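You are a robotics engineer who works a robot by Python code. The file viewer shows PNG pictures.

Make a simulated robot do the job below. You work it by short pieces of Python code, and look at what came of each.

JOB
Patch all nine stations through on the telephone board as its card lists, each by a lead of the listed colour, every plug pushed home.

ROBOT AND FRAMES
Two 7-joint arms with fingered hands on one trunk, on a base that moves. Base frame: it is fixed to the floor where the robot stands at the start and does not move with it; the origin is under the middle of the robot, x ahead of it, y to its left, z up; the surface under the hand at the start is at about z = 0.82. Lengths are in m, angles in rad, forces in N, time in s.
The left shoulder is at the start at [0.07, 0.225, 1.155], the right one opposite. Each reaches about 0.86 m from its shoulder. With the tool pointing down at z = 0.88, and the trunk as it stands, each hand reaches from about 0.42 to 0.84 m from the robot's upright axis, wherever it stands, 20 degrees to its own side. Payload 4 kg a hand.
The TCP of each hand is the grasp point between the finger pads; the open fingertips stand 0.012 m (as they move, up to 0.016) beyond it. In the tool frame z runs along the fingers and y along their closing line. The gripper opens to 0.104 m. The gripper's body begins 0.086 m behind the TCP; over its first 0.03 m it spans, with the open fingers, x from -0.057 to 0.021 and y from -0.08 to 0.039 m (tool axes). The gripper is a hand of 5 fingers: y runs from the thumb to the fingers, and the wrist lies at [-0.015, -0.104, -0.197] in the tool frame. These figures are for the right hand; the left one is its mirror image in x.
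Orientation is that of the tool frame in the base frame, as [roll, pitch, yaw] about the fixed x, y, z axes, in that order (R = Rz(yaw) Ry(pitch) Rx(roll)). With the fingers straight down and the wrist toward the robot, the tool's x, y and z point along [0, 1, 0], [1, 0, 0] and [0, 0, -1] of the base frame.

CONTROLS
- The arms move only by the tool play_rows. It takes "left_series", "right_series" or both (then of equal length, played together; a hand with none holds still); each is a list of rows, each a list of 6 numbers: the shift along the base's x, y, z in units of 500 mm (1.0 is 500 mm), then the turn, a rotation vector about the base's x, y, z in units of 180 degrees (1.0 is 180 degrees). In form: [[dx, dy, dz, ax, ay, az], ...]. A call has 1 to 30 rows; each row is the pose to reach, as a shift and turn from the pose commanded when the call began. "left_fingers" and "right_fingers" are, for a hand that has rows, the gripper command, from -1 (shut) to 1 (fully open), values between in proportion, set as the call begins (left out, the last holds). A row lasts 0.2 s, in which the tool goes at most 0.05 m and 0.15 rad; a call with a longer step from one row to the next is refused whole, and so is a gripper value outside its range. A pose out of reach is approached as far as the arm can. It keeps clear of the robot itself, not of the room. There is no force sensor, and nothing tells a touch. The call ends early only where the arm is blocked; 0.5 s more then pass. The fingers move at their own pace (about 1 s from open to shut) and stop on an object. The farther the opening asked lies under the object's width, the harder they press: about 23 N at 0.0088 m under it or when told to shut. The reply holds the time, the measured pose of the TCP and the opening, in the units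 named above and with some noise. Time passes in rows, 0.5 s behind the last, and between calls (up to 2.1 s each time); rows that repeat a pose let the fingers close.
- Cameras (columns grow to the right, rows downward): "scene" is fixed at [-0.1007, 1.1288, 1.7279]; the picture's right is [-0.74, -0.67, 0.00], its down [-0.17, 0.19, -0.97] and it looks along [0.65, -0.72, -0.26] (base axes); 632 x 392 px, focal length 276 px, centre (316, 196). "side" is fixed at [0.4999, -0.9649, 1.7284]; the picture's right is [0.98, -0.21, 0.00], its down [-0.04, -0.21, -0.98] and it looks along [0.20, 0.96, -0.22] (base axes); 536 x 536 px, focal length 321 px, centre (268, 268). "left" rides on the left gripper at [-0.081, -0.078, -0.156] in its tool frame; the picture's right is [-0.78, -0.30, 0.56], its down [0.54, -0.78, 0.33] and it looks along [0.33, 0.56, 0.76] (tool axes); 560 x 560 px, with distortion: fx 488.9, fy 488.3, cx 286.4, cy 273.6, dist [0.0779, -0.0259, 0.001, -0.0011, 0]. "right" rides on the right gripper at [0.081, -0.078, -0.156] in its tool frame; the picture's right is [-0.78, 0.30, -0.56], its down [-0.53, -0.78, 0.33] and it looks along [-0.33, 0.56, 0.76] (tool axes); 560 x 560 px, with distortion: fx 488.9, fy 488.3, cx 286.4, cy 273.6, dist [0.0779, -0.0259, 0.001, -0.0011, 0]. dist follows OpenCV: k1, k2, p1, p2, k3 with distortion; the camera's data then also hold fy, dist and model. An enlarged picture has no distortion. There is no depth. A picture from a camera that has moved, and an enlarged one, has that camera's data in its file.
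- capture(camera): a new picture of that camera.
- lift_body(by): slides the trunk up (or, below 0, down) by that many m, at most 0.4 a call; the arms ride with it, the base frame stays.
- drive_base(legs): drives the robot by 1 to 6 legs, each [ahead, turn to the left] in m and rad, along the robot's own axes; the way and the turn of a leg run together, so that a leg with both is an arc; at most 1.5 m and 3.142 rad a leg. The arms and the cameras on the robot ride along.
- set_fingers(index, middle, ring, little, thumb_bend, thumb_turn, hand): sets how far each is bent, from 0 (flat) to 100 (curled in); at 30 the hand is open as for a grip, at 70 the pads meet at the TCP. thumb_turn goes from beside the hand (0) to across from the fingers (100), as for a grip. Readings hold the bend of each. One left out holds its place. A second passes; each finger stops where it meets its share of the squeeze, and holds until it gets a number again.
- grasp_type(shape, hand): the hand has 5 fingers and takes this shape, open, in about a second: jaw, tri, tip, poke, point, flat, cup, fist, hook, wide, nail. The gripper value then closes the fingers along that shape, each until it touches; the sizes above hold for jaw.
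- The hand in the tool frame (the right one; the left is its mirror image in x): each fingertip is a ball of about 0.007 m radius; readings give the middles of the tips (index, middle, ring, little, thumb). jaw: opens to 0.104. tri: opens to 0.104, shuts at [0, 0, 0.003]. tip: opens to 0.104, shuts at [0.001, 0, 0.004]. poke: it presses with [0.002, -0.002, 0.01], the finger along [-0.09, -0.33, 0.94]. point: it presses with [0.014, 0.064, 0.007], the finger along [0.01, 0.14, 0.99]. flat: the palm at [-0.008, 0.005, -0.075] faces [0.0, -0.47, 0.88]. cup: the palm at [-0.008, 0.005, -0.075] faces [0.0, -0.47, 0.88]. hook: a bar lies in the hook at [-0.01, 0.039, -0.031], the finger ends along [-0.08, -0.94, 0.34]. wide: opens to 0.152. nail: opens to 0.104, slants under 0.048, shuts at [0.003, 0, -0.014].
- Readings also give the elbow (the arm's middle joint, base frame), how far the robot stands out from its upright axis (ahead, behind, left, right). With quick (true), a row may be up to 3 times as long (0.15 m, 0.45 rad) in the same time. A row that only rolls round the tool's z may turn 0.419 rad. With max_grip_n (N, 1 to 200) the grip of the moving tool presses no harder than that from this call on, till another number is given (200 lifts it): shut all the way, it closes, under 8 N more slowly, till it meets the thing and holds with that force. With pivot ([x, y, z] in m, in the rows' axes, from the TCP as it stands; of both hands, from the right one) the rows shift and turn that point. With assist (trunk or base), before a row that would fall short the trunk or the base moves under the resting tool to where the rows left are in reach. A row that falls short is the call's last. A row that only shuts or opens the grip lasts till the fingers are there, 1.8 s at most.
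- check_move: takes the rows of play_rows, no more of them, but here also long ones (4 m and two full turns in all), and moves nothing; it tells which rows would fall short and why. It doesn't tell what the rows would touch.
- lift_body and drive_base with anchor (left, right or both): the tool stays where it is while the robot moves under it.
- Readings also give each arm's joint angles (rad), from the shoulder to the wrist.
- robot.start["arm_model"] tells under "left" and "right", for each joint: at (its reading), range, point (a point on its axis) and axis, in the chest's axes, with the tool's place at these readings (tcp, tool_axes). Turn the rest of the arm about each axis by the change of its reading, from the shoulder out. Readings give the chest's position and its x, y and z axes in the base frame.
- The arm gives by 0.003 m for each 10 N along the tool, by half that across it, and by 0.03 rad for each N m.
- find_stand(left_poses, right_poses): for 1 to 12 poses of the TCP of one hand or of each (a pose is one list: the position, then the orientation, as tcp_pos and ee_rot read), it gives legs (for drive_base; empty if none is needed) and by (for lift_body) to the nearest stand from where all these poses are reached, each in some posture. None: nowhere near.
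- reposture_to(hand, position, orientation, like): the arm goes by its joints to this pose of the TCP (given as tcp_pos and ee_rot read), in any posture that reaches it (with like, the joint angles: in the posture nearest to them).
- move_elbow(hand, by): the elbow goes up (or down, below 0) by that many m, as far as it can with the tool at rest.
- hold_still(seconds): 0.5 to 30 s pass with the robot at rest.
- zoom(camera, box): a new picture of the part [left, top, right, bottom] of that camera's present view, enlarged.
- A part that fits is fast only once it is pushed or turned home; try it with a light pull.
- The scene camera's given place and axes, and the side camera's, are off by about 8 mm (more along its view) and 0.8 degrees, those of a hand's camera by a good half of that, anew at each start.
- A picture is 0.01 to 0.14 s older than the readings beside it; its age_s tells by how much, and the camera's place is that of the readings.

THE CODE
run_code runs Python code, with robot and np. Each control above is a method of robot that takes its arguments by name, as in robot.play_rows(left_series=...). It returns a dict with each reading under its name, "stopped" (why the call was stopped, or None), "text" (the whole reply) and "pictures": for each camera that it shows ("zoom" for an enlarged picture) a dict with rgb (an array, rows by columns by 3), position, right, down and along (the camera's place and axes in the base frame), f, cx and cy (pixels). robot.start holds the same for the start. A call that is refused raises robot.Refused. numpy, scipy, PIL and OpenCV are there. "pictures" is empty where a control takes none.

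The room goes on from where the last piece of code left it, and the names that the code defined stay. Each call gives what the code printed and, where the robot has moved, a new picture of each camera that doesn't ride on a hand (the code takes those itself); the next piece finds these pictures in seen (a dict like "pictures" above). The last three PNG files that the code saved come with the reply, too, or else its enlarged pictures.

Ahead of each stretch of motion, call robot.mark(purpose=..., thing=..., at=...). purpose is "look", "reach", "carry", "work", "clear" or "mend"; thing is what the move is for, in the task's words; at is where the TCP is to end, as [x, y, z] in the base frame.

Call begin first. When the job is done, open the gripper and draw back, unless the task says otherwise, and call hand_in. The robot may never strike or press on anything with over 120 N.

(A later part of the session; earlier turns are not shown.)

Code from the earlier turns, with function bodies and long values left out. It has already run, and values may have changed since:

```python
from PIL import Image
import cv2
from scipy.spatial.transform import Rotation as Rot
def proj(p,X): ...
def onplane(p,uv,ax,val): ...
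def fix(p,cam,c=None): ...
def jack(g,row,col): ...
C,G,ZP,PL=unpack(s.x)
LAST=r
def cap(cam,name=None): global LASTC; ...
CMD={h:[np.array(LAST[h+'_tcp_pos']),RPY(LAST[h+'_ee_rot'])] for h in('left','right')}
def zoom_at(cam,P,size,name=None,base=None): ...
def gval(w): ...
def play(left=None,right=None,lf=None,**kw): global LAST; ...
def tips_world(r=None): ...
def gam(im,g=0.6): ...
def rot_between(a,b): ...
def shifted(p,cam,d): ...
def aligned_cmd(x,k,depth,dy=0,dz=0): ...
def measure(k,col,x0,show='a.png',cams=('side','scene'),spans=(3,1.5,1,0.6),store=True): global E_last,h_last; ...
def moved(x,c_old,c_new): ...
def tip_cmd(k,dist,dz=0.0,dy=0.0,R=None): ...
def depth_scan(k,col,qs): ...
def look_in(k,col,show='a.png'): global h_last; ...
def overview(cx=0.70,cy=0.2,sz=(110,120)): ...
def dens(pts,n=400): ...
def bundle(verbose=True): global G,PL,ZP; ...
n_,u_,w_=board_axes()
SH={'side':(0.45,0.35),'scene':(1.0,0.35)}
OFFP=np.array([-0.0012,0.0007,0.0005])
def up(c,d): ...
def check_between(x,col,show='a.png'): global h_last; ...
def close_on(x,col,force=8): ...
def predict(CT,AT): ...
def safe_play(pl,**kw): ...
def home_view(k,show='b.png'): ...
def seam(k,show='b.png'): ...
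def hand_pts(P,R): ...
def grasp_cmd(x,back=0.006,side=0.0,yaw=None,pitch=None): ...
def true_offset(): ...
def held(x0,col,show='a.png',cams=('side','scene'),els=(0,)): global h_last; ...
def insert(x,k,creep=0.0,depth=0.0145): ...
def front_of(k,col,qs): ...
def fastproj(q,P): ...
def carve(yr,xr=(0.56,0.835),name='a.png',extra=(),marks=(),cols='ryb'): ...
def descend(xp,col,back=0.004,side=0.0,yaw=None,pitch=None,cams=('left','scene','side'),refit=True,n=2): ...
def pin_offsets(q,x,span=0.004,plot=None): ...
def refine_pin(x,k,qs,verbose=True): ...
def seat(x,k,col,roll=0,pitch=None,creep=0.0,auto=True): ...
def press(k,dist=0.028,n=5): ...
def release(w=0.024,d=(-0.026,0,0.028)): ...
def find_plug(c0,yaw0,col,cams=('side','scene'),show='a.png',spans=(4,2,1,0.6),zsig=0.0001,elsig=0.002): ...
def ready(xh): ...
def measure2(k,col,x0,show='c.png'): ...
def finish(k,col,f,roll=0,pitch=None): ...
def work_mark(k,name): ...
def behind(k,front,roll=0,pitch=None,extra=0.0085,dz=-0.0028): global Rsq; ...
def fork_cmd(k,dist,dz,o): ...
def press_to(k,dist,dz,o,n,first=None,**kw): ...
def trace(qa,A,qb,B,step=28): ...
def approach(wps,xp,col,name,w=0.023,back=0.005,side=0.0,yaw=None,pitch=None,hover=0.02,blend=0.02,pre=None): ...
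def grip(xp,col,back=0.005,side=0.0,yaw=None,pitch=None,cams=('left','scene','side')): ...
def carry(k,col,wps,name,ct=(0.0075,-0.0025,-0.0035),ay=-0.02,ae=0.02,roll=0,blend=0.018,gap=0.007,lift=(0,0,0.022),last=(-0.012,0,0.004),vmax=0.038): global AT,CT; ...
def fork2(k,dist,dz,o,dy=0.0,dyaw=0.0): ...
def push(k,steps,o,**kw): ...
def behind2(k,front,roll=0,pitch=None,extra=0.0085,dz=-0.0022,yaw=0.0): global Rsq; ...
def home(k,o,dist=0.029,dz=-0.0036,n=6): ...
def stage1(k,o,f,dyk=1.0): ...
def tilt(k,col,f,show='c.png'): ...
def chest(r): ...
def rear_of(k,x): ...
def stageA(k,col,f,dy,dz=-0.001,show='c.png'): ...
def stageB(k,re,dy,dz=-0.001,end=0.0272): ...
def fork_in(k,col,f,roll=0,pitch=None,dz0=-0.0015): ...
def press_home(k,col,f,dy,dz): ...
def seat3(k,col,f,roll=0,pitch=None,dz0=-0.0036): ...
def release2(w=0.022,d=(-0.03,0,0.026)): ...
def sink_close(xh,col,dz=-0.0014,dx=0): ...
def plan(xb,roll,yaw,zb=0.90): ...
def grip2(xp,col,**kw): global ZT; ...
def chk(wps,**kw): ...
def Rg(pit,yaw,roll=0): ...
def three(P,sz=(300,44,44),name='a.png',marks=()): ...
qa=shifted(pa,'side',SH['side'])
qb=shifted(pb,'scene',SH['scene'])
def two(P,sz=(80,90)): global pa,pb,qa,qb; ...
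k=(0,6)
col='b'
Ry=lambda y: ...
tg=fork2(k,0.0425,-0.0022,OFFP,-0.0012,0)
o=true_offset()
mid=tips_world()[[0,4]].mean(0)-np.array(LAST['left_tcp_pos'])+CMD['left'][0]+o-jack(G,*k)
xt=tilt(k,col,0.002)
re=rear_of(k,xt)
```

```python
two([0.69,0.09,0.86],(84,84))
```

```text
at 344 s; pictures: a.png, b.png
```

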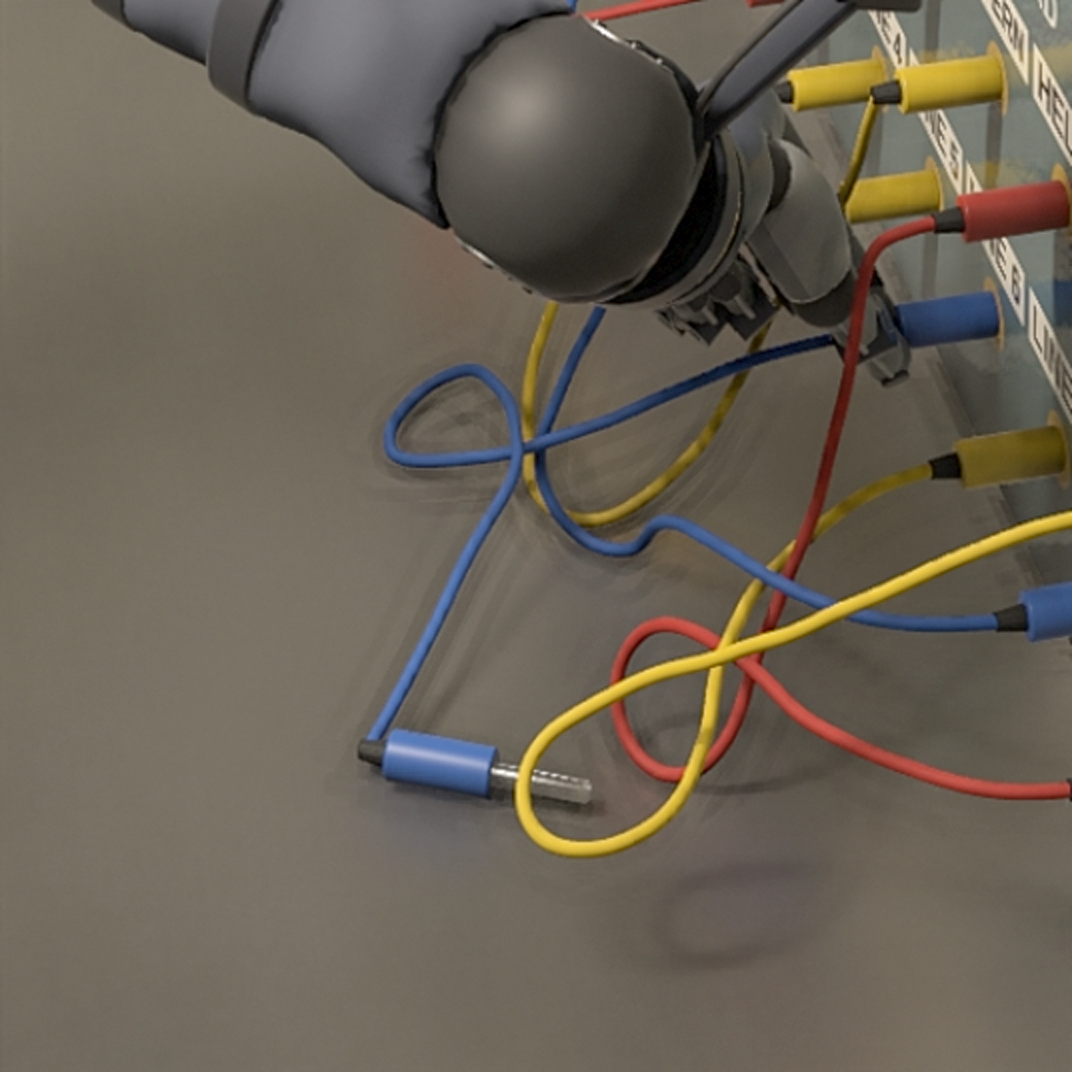

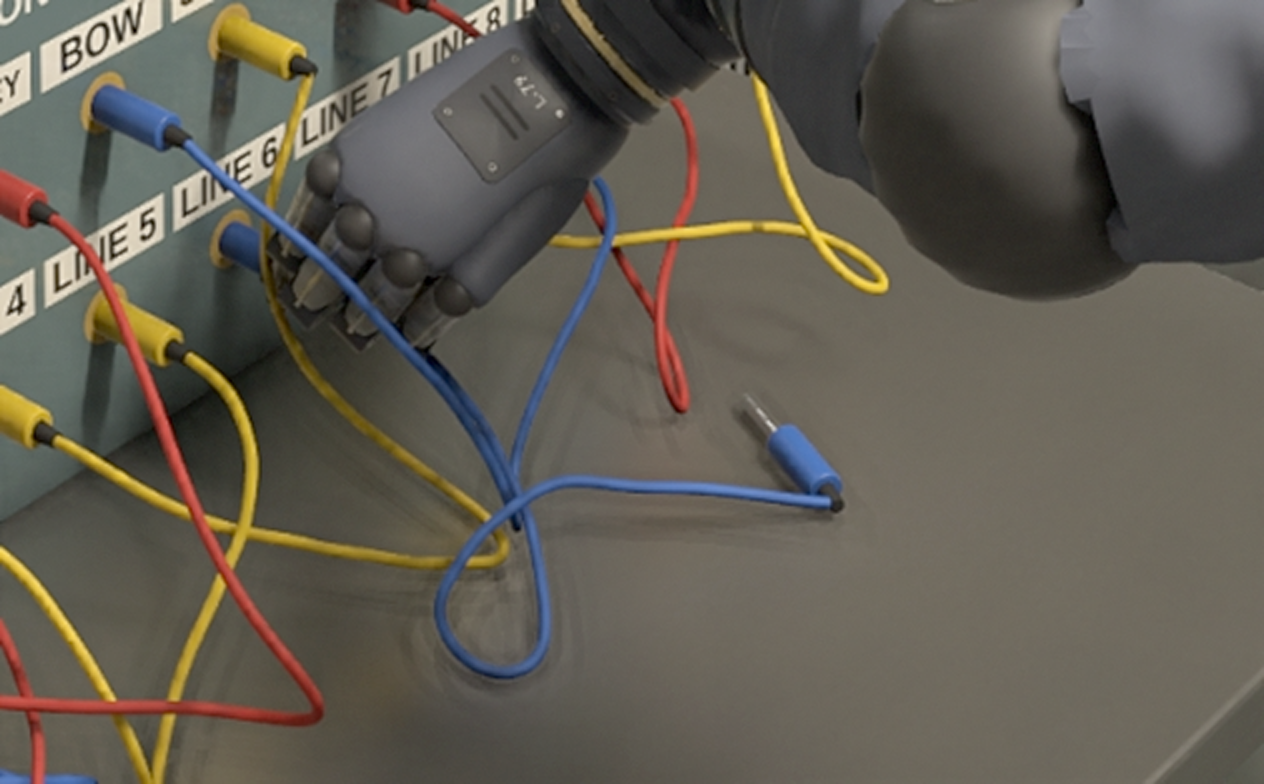

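```python
c0=onplane(qa,np.array((441,764))/2,2,ZP); print(c0)
xp=find_plug(c0,-0.33,'b',cams=('side','scene'),show='b.png',spans=(2,1,0.6))
T=trace(qa,np.array([(376,738),(410,670),(450,590),(490,520),(515,470),(512,410),(480,372),(430,385),(392,430),(400,460),(470,458)])/2,qb,np.array([(828,502),(750,494),(660,486),(580,481),(530,497),(480,535),(443,590),(450,645),(500,673),(540,650),(540,570)])/2,step=25); print(np.round(T,3))
release2(0.023,d=(-0.042,-0.012,0.03))
r=approach([(np.array([0.725,0.09,0.925]),Rg(35,-0.1)),(0.668,0.05,0.893)],xp,'b','last blue plug, for BOATS',w=0.023,back=0.005,yaw=xp[3]+0.03,hover=0.022)
```

```text
[0.6516 0.0437 0.8291]
plug [0.6518 0.0448 0.8293] yaw -0.355 el -0.001 sd mm [0.08 0.08 0.06] [0.003 0.002] n [49, 41] inl 43 
[[0.634 0.058 0.829 0.   ]
 [0.641 0.067 0.832 0.   ]
 [0.648 0.076 0.835 0.   ]
 [0.655 0.087 0.838 0.   ]
 [0.662 0.097 0.841 0.   ]
 [0.67  0.106 0.844 0.   ]
 [0.677 0.116 0.847 0.   ]
 [0.686 0.127 0.849 0.   ]
 [0.693 0.142 0.85  0.   ]
 [0.696 0.162 0.849 0.   ]
 [0.695 0.193 0.84  0.   ]
 [0.686 0.206 0.836 0.   ]
 [0.674 0.21  0.829 0.   ]
 [0.663 0.203 0.825 0.   ]
 [0.66  0.184 0.825 0.   ]
 [0.667 0.167 0.828 0.   ]]
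t 345.3 stopped None tcp [0.7774 0.1243 0.9106] err mm [-0.5  0.7 -0.1] mrad [ 1. -4.  3.] w 0.0244 q [1.22, 0.56, -1.55, 1.46, 0.47, -1.64, 2.76] chest z 1.2289
t 347.5 stopped None tcp [0.6465 0.0489 0.8522] err mm [ 0.2  1.5 -0.3] mrad [-2. -3. -2.] w 0.024 q [0.96, 0.68, -1.58, 1.94, 0.18, -1.69, 2.8] chest z 1.2286
at 348 s; pictures: scene, side, b.png
```

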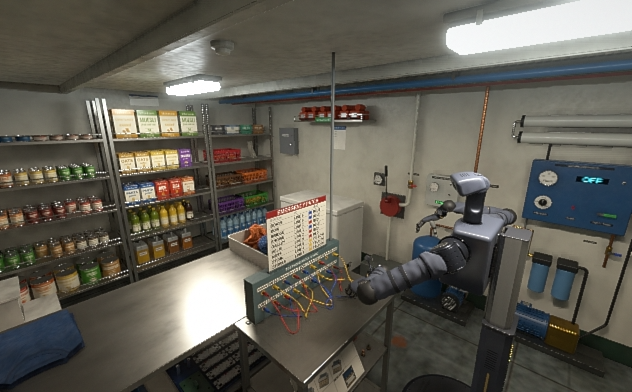

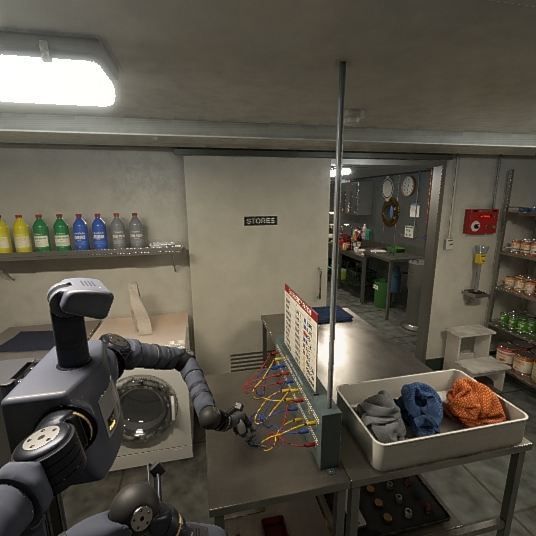

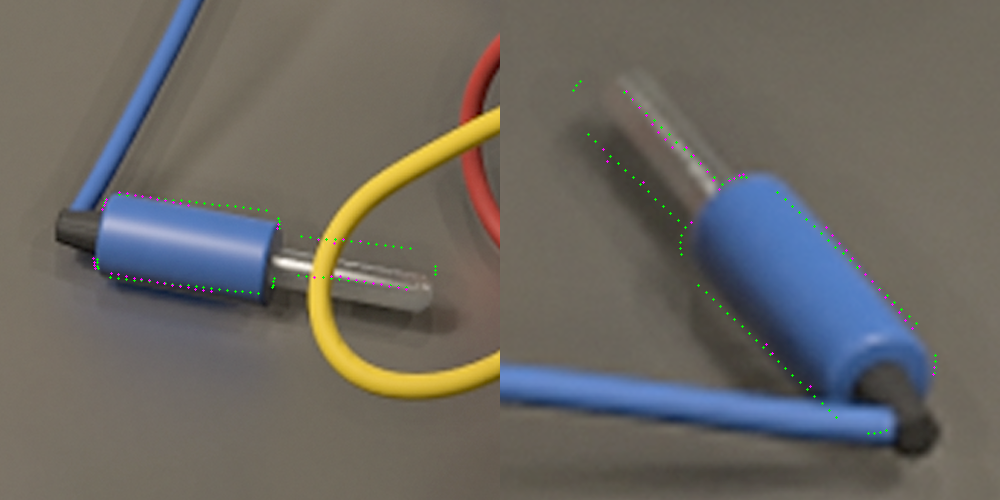

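```python
two([0.68,0.07,0.85],(74,84))
xs=find_plug(np.r_[xp[:2],ZP],xp[3],'b',cams=('side',),show=None,spans=(3,2,1,0.6))
xl=find_plug(np.r_[xs[:2],ZP],xs[3],'b',cams=('left',),show='c.png',spans=(3,2,1,0.6)); print(tips_world())
```

```text
plug [0.6494 0.0424 0.8291] yaw -0.484 el -0.000 sd mm [0.09 0.13 0.1 ] [0.003 0.002] n [60] inl 45 
plug [0.6508 0.0404 0.8291] yaw -0.454 el -0.001 sd mm [0.05 0.04 0.11] [0.001 0.002] n [68] inl 56 
[[0.6543 0.0661 0.8485]
 [0.6124 0.0555 0.8851]
 [0.5946 0.0587 0.8831]
 [0.5819 0.0625 0.8822]
 [0.6419 0.0293 0.8493]]
at 348 s; pictures: a.png, b.png, c.png
```

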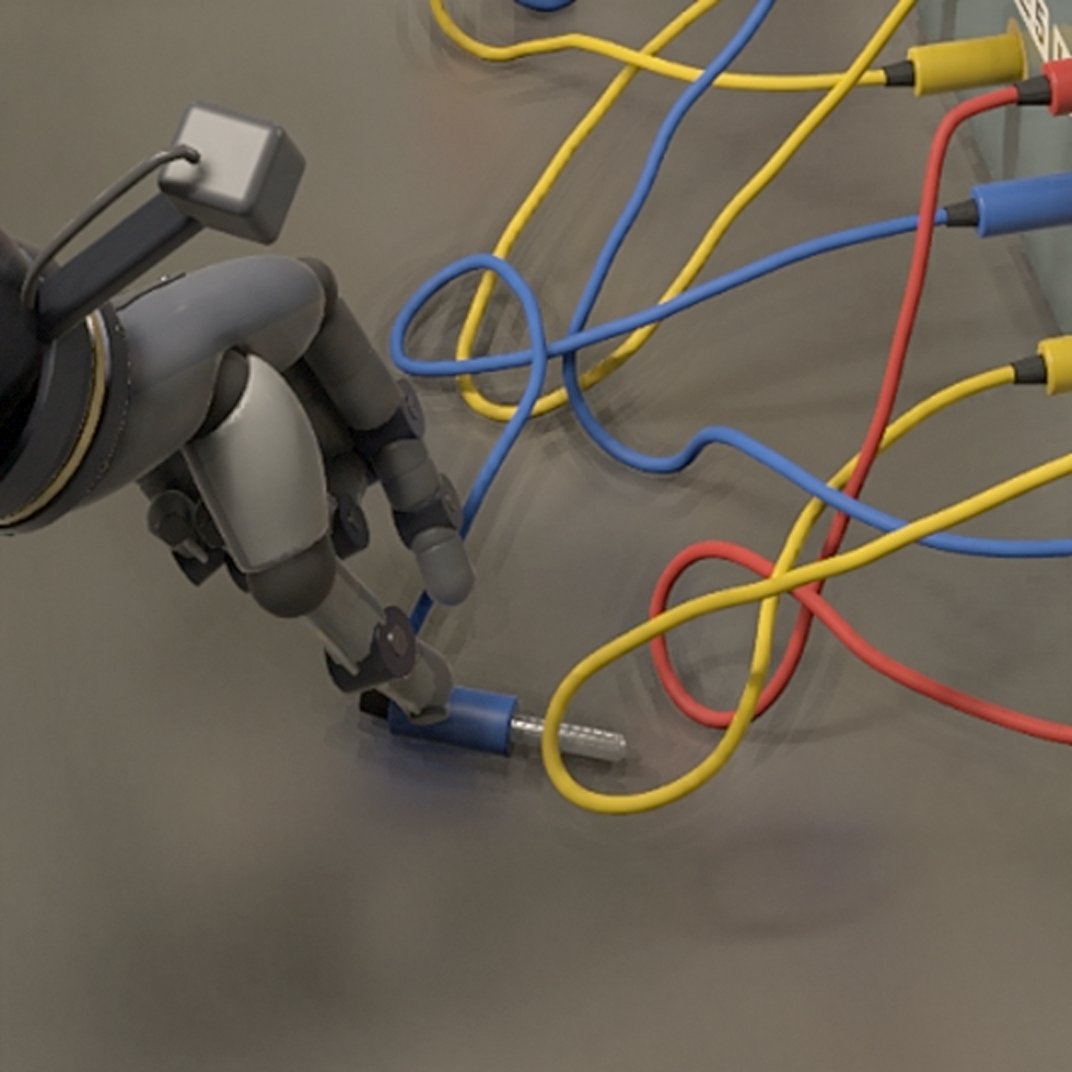

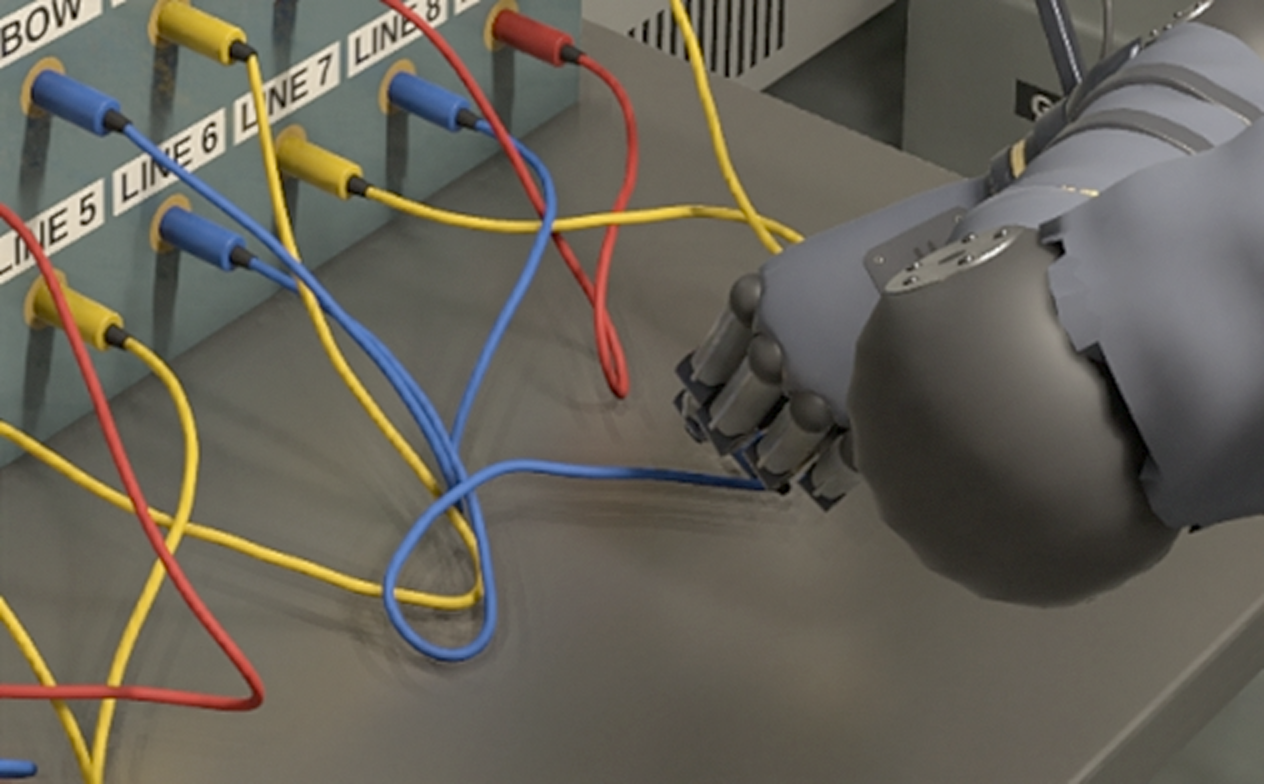

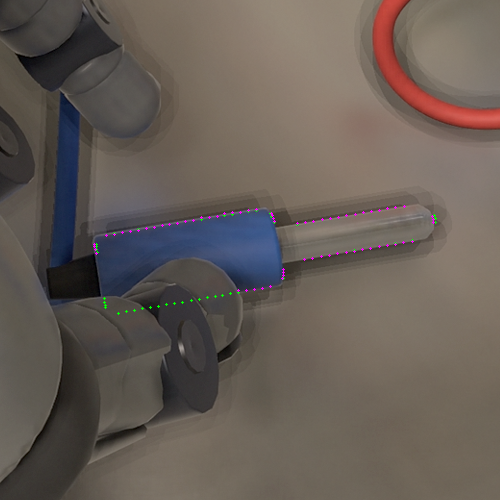

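```python
xp=np.r_[xl[:2]+[-0.0003,0.0005],ZP,-0.458,0]
xh=grip2(xp,'b',back=0.005,yaw=-0.43)
print(tips_world()[[0,4]])
```

```text
pnp [(0, 6)] [ 1.2 -1.1 -1.1 -0.4 -0.4 -0. ] res px 0.0
offset [0.1 2.2 0. ]
t 348.3 stopped None tcp [0.6447 0.0436 0.8325] err mm [0.3 0.6 2.1] mrad [-0. -2. -1.] w 0.024 q [0.88, 0.7, -1.56, 1.92, 0.09, -1.57, 2.72] chest z 1.2313
[[0.6542 0.0599 0.8288]
 [0.6381 0.0246 0.8296]]
in hand (fwd,left,up mm from TCP) [ 8.04 -1.04 -3.52] axis [ 1.    -0.024 -0.002] tipmid [ 1.9 -0.6 -3.3]
t 349.5 stopped None tcp [0.6443 0.0431 0.8325] err mm [-0.1  0.1  3.4] mrad [-2. -5.  0.] w 0.0047 q [0.88, 0.7, -1.56, 1.92, 0.08, -1.57, 2.72] chest z 1.2311
[-0.0012, 0.0112, 0.0045] [-0.0003, -0.0142, 0.004]
in hand (fwd,left,up mm from TCP) [ 6.49 -2.02 -2.89] axis [ 1.    -0.031 -0.004] tipmid [ 3.1 -1.5 -3.1]
[[0.6522 0.0518 0.8295]
 [0.6407 0.0291 0.8294]]
at 349 s; pictures: scene, side, a.png
```

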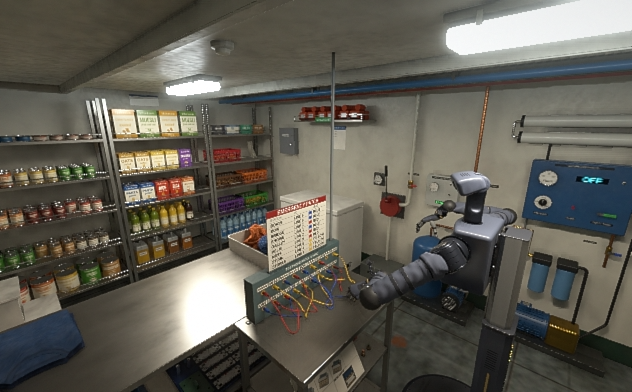

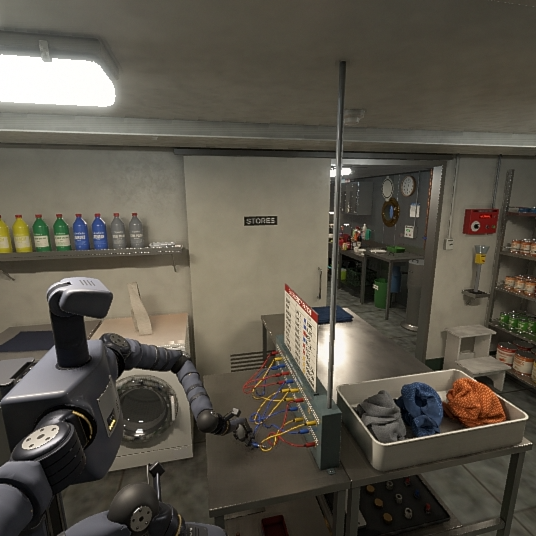

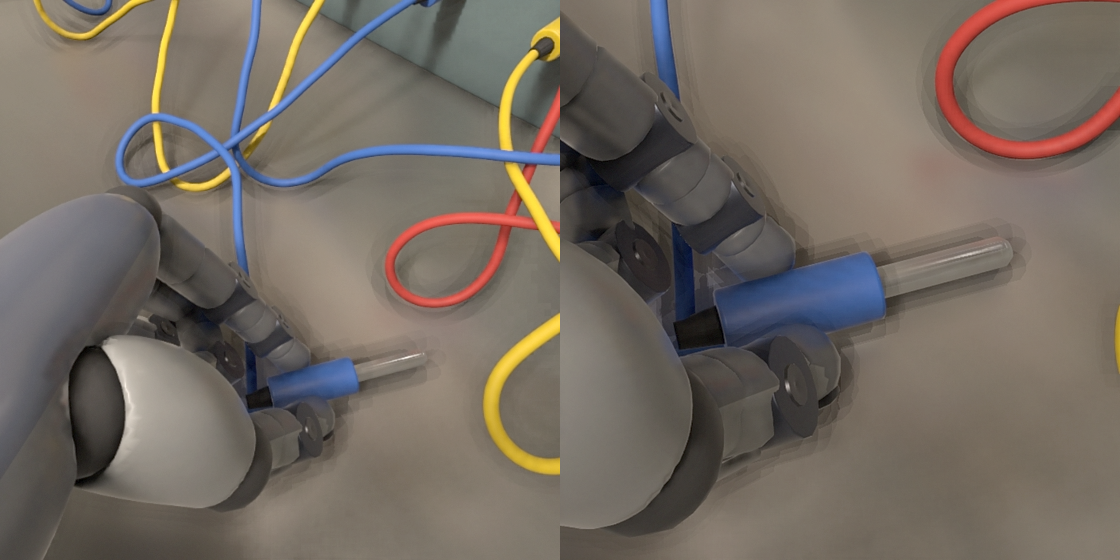

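```python
k=(1,8); col='b'
R1=Rot.from_euler('z',-0.2).as_matrix()@Rg(35,0,-0.06)
x=carry(k,col,[(np.array([0.648,0.042,0.893]),R1),(0.685,0.024,0.947),(0.742,0.008,0.972)],'last blue plug to BOATS',ct=(0.0065,-0.0022,-0.003),ay=-0.04,ae=0.02,roll=-0.15,vmax=0.036)
```

```text
t 352.0 stopped None tcp [0.7912 0.0084 0.9713] err mm [0.1 2.2 2.6] mrad [ 2. -4.  0.] w 0.0061 q [1.21, 0.3, -1.28, 1.34, 0.47, -1.83, 2.7] chest z 1.2302
10 [-0.0003, 0.0093, 0.0053] [-0.0012, -0.0125, 0.0033]
pnp [(1, 8), (1, 8)] [-0.2 -1.9  0.3 -1.   0.1  0.2] res px 0.2
plug [0.7981 0.0055 0.9669] yaw 0.003 el -0.028 sd mm [0.03 0.04 0.06] [0.001 0.002] n [58, 55, 27] inl 114 
tip rel jack mm (in,left,up) [-5.37  0.5  -0.77] yaw -0.007 el -0.028
pin refine mm [-0.12 -0.22] [ 0.002 -0.001] res [ 0.02  0.11 -0.06 -0.06 -0.46  0.07]
tip rel jack mm (in,left,up) [-5.37  0.42 -1.  ] yaw -0.005 el -0.029
pin refine mm [-0.12 -0.22] [ 0.002 -0.001] res [ 0.02  0.1  -0.06 -0.06 -0.46  0.07]
tip rel jack mm (in,left,up) [-5.37  0.42 -1.01] yaw -0.005 el -0.029
in hand (fwd,left,up mm from TCP) [ 6.81 -2.75 -4.84] axis [ 0.999 -0.04  -0.011] tipmid [ 3.1 -1.6 -3.1]
at 352 s; pictures: scene, side, c.png
```

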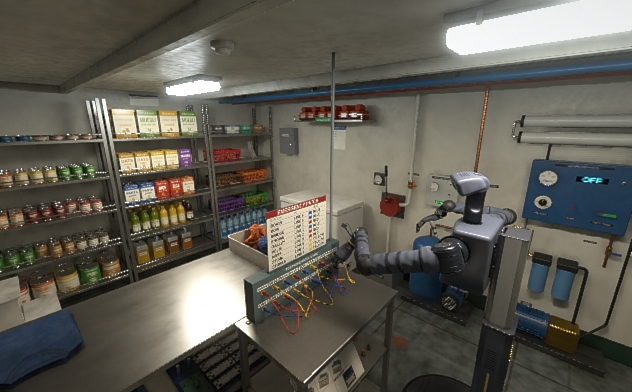

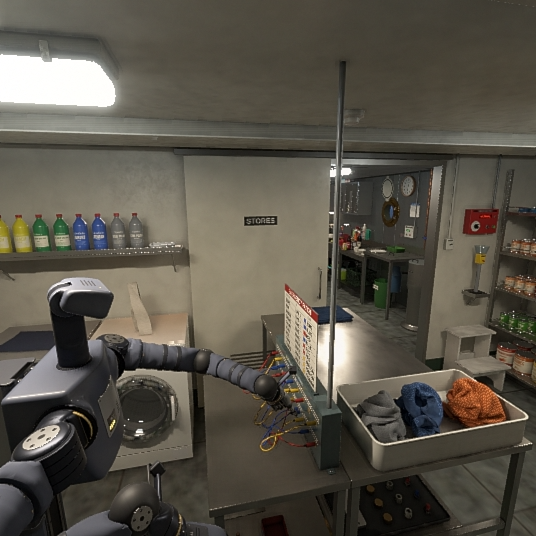

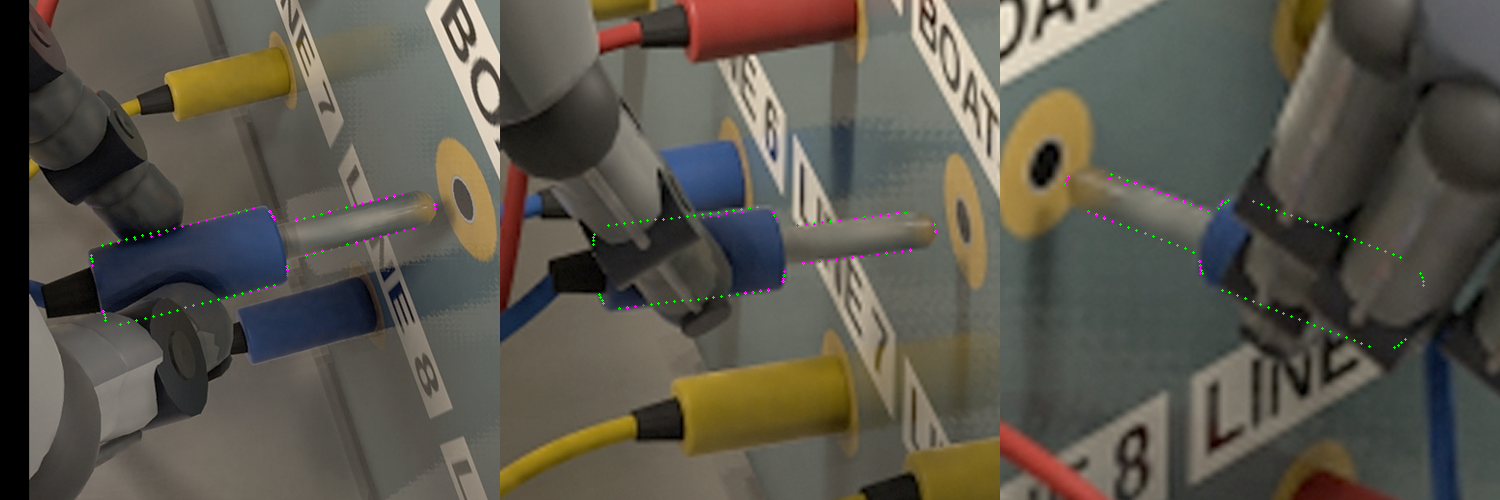

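```python
work_mark(k,'blue plug into BOATS')
r=insert(x,k,creep=0.0,depth=0.015); print(r['left_fingertips'][0],r['left_fingertips'][4])
qs=look_in(k,col); f=front_of(k,col,qs); print(f)
```

```text
t 353.7 stopped None tcp [0.8099 0.0073 0.9706] err mm [-1.4  1.5  2.4] mrad [-2.  3.  3.] w 0.0069 q [1.21, 0.26, -1.28, 1.25, 0.44, -1.78, 2.69] chest z 1.2295
[-0.0012, 0.0104, 0.0055] [-0.0006, -0.0136, 0.0032]
left [(np.float64(48.5), np.float64(17.0))]; side [(np.float64(67.7), np.float64(60.7)), (np.float64(31.2), np.float64(19.0))]; scene [(np.float64(26.0), np.float64(19.7))]; 
0.01674999999999996
at 354 s; pictures: scene, side, a.png
```

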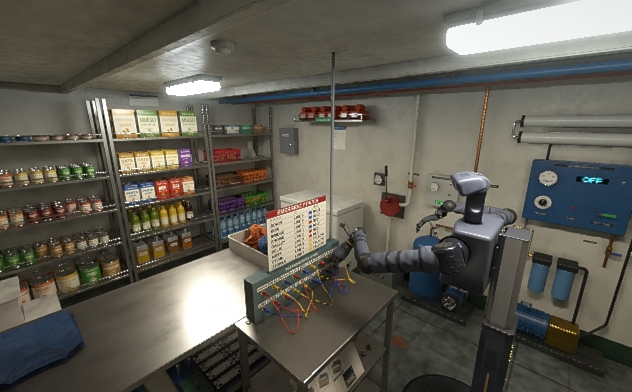

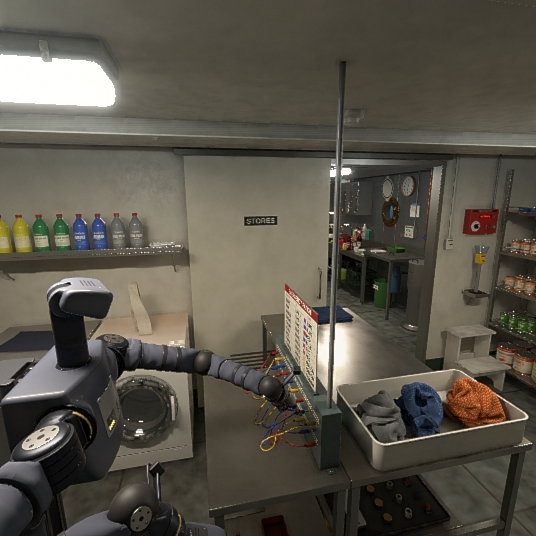

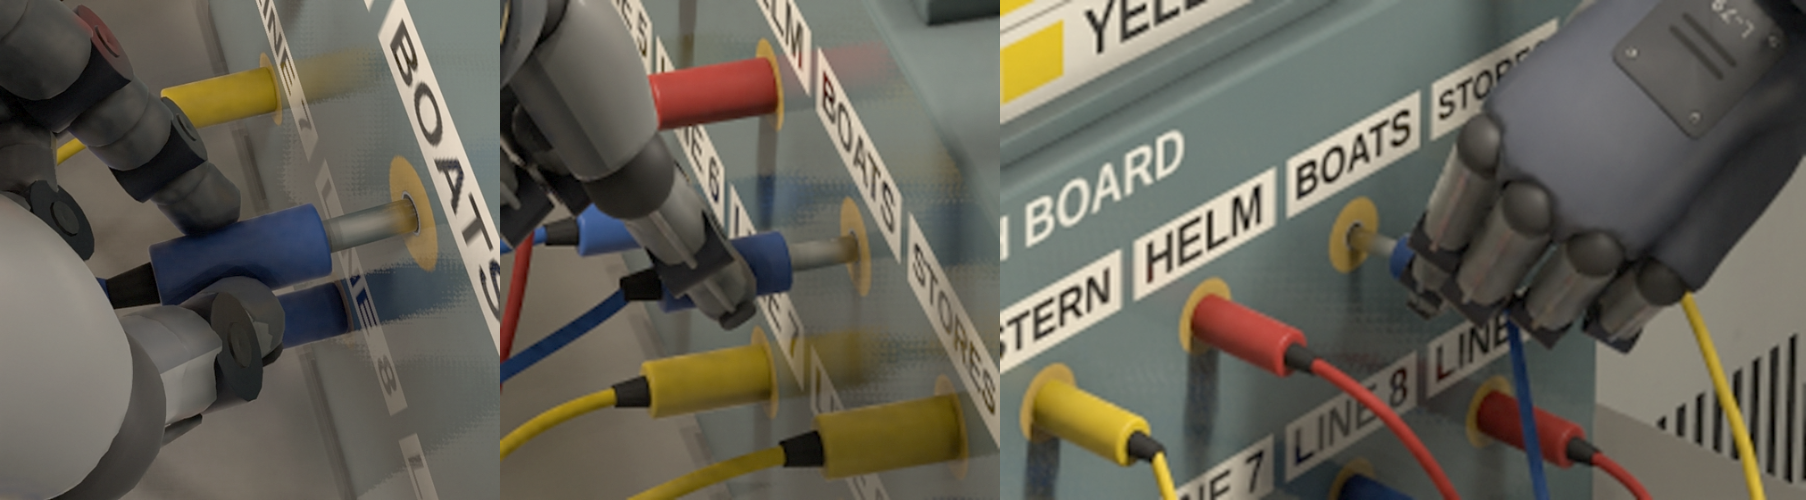

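```python
o,mid=behind2(k,f,roll=-0.15,dz=-0.0036)
xt=tilt(k,col,f+0.0005); re=rear_of(k,xt); print('rel',np.round((mid-re)*1000,1))
h=cap('left'); Image.fromarray(gam(h['rgb'],0.7)).resize((800,800)).save('a.png')
```

```text
t 355.4 stopped None tcp [0.7911 0.0056 0.9648] err mm [0.2 0.6 0. ] mrad [-1. -4.  2.] w 0.0165 q [1.18, 0.32, -1.28, 1.38, 0.44, -1.8, 2.7] chest z 1.2292
pnp [(1, 8), (1, 8)] [-1.2 -2.   0.6 -1.3  0.7  0.1] res px 0.1
offset [-1.6  0.3 -0.5] OFFP [-1.2  0.7  0.5] true tip mid [-58.   -1.1  -5.7]
pnp [(1, 8)] [-1.2 -2.   0.6 -1.2  0.7  0.1] res px 0.1
plug [0.8153 0.0044 0.9657] yaw 0.017 el 0.016 sd mm [0.04 0.02 0.04] [0.001 0.002] n [72, 79, 56] inl 158 
tip rel jack mm (in,left,up) [11.85 -0.08 -0.07] yaw 0.007 el 0.016
rear [-50.14  -0.55  -1.03]; front [-18.14  -0.31  -0.53]; mouth [-0.9  -0.18 -0.27]; 
rel [-7.9 -0.6 -4.7]
at 355 s; pictures: scene, side, c.png, a.png
```

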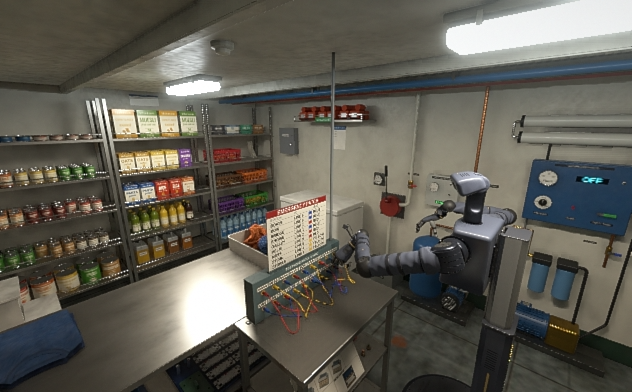

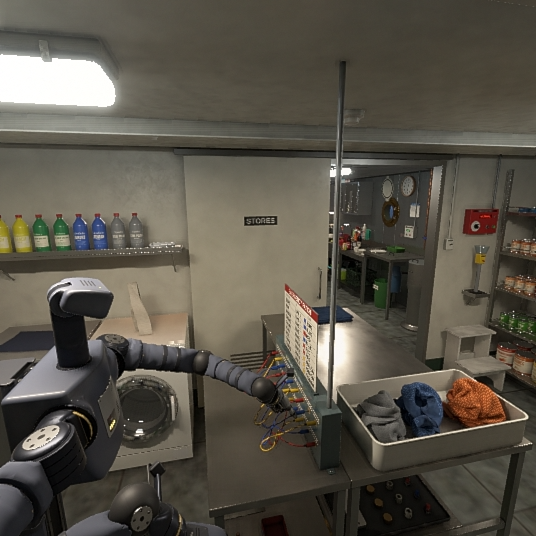

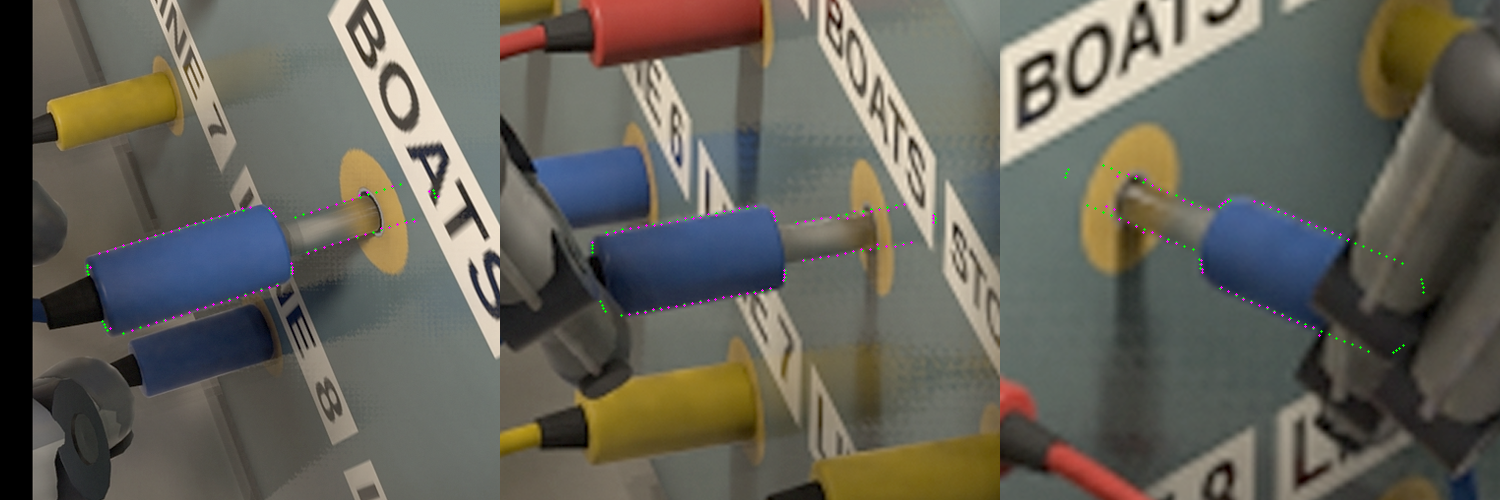

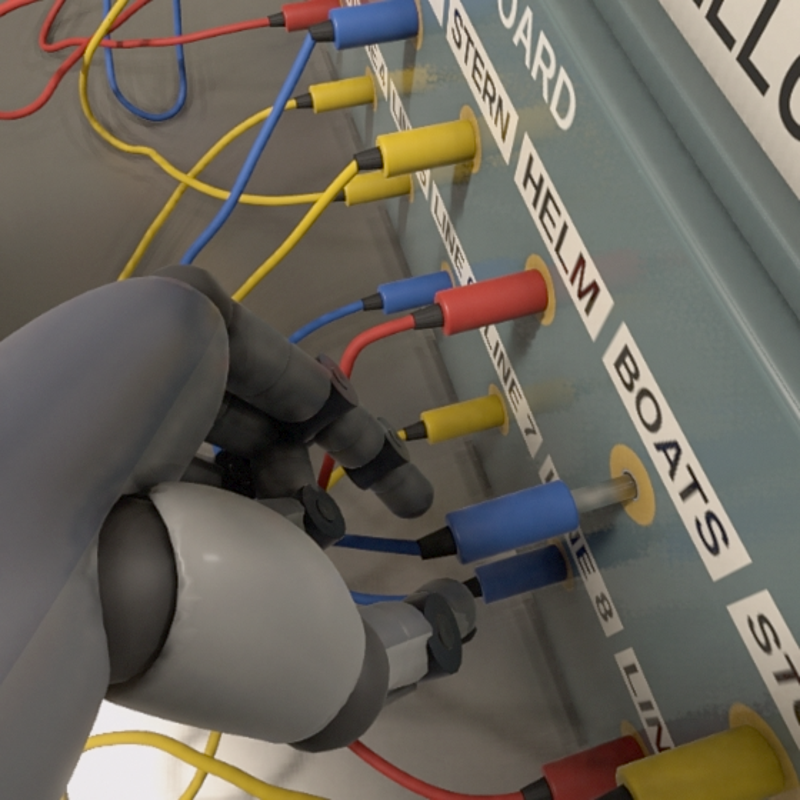

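```python
push(k,[(0.0572,-0.003,-0.0002,0),(0.0558,-0.0032,-0.0003,0),(0.050,-0.0034,-0.0005,0),(0.0445,-0.0034,-0.0006,0)],OFFP,lf=gval(0.002),max_grip_n=23)
t=tips_world()[[0,4]]-jack(G,*k); xt=tilt(k,col,-t[0]@n_-0.035); re=rear_of(k,xt); print(re, t[:,2].mean()-re[2])
```

```text
t 357.5 stopped None tcp [0.7992 0.0069 0.9655] err mm [-4.5  2.3  0.5] mrad [-1. -1.  4.] w 0.0003 q [1.2, 0.3, -1.29, 1.32, 0.45, -1.77, 2.68] chest z 1.2317
defl [-3.3  1.6  0. ] tips [[-46.1, 5.3, -4.2], [-50.4, -8.4, -3.6]]
pnp [(1, 8)] [-1.3 -1.7  0.5 -0.9  0.7  0.1] res px 0.0
plug [0.8221 0.004  0.9664] yaw 0.030 el 0.002 sd mm [0.03 0.02 0.03] [0.001 0.003] n [76, 71, 55] inl 145 
tip rel jack mm (in,left,up) [18.69  0.03  0.06] yaw 0.020 el 0.002
rear [-43.29  -1.19  -0.04]; front [-11.3   -0.56   0.01]; mouth [-0.29 -0.34  0.03]; 
[-0.0433 -0.0012 -0.    ] -0.0038299082186777356
at 357 s; pictures: scene, side, c.png
```

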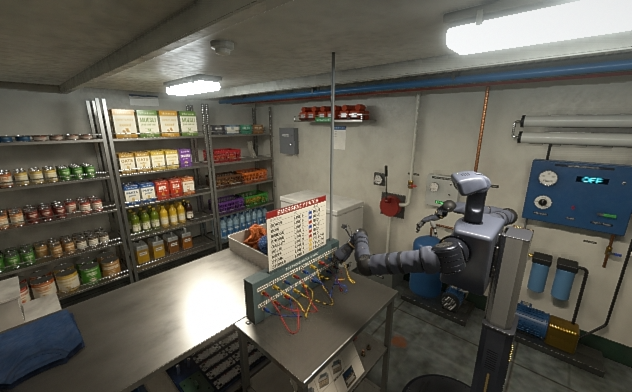

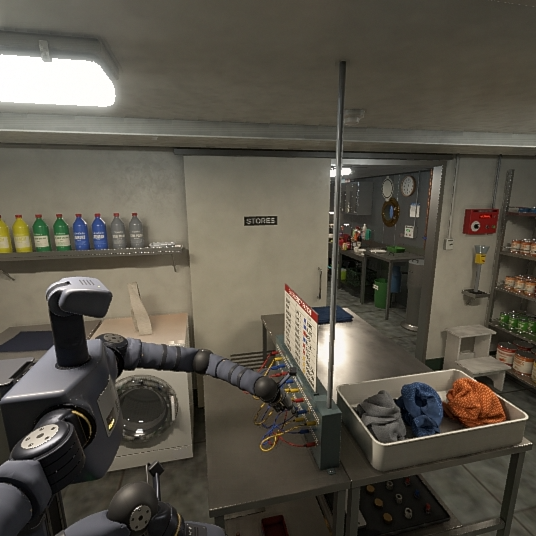

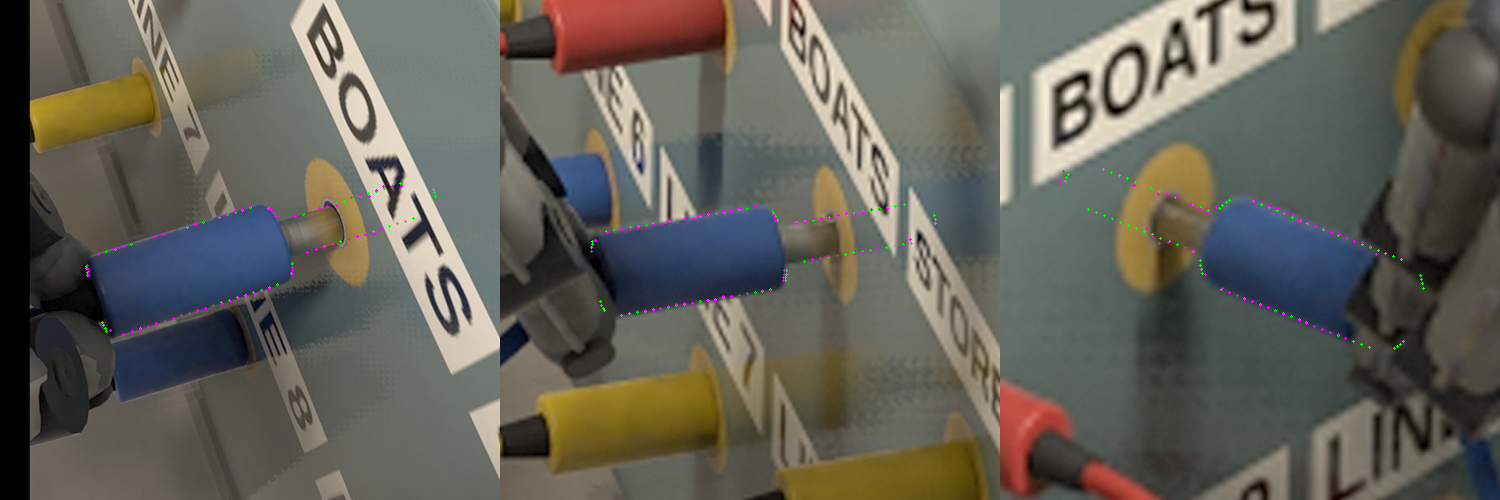

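```python
push(k,[(0.039,-0.0033,-0.0002,0),(0.033,-0.0033,0.0001,0),(0.027,-0.0033,0.0,0)],OFFP); seam(k,'c.png'); home_view(k,'b.png')
```

```text
t 358.5 stopped None tcp [0.8117 0.0077 0.9664] err mm [-9.5  2.4  1.3] mrad [2. 5. 5.] w 0.0003 q [1.21, 0.27, -1.28, 1.24, 0.45, -1.73, 2.65] chest z 1.2305
defl [-8.3  1.7  0.8] tips [[-34.8, 7.5, -3.5], [-38.2, -7.2, -2.6]]
px/mm 15.8
at 358 s; pictures: scene, side, c.png, b.png
```

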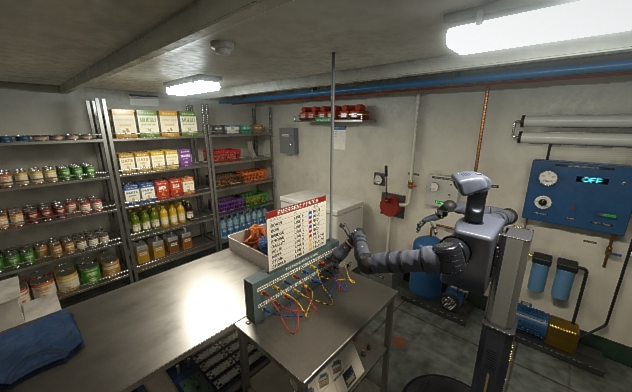

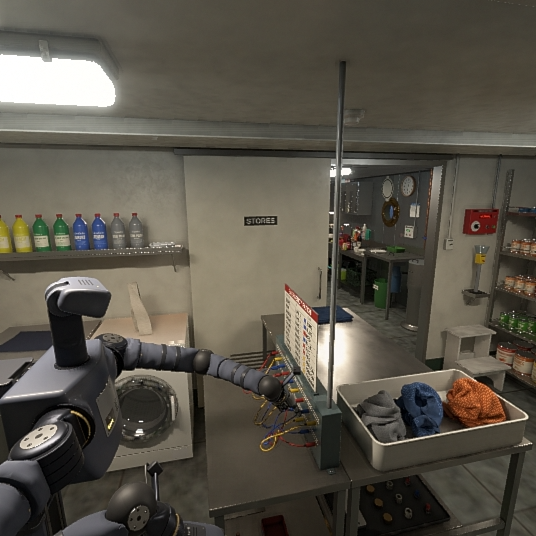

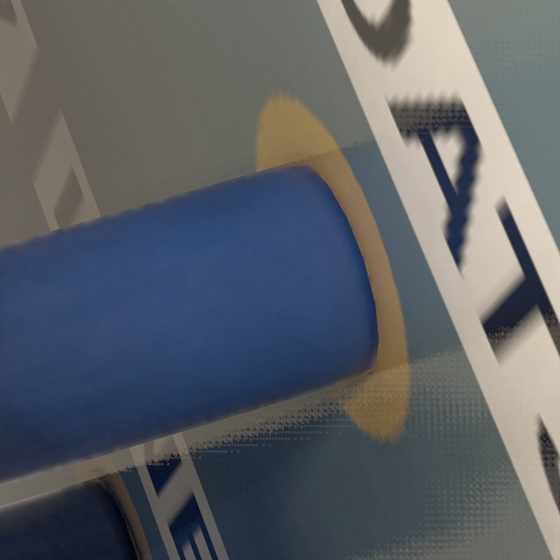

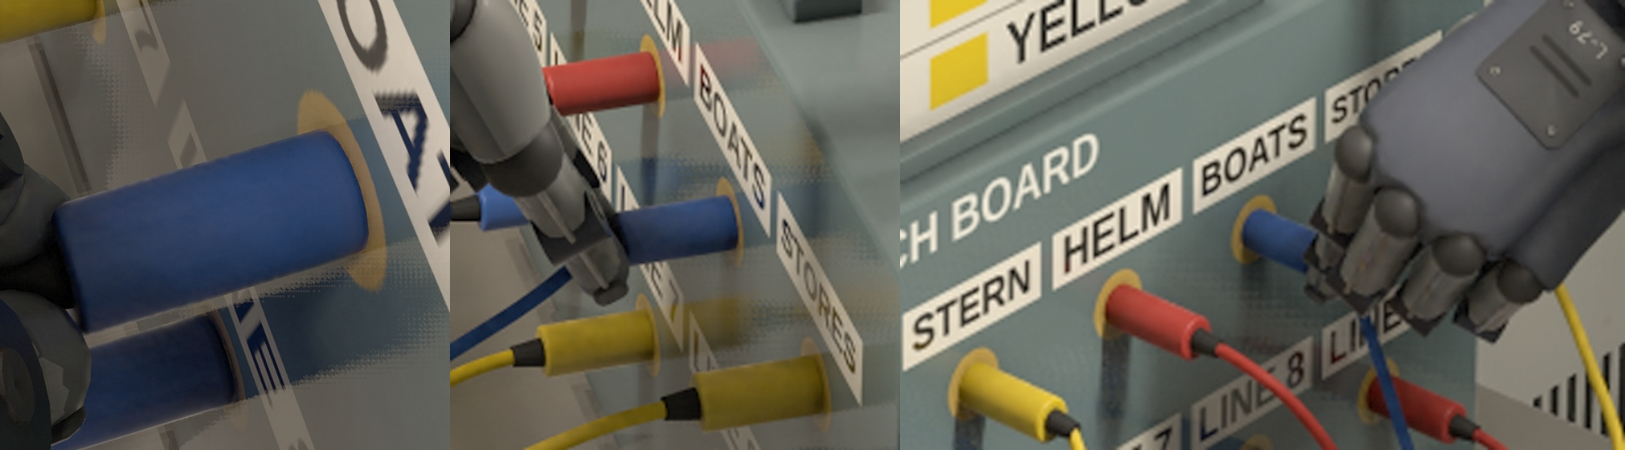

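```python
release2(0.03,d=(-0.045,-0.002,0.035))
hb=cap('left'); qh=fix(hb,'left')
def tiles(cam,keys,size,name,g=0.6):
    ims=[]
    for kk in keys:
        J=jack(G,*kk); base=hb if cam=='left' else robot.start['pictures'][cam]
        q0=fix(base,cam); d=(J-q0['position'])@q0['along']; uv=proj(q0,J)[0]
        if cam=='left' and not(0<uv[0]<560 and 0<uv[1]<560): ims.append(np.zeros((320,320,3),np.uint8)); continue
        p=zoom_at(cam,J-0.004*n_,94 if cam=='left' else 24,None,base); q=fix(p,cam) if cam=='left' else shifted(p,cam,SH[cam])
        uv=proj(q,J-0.004*n_)[0]; ppm=q['f']/((J-q['position'])@q['along']); s=320/(size*ppm)
        im=cv2.warpAffine(gam(p['rgb'],g),np.array([[s,0,160-s*uv[0]],[0,s,160-s*uv[1]]]),(320,320),flags=cv2.INTER_CUBIC)
        cv2.putText(im,('T' if kk[0] else 'L')+str(kk[1]),(5,22),0,0.8,(255,255,255),2); ims.append(im)
    while len(ims)%6: ims.append(np.zeros((320,320,3),np.uint8))
    Image.fromarray(np.vstack([np.hstack(ims[i:i+6]) for i in range(0,len(ims),6)])).save(name)
ALL=[(r_,c_) for c_ in range(1,10) for r_ in (1,0)]
tiles('left',ALL,0.036,'a.png'); tiles('side',ALL,0.04,'b.png'); tiles('scene',ALL,0.04,'c.png')
```

```text
t 360.4 stopped None tcp [0.7754 0.0049 1.0006] err mm [-0.8  1.6  0.5] mrad [-1. -5. -1.] w 0.0315 q [1.22, 0.35, -1.26, 1.48, 0.48, -1.89, 2.7] chest z 1.2309
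at 360 s; pictures: scene, side, a.png, b.png, c.png
```

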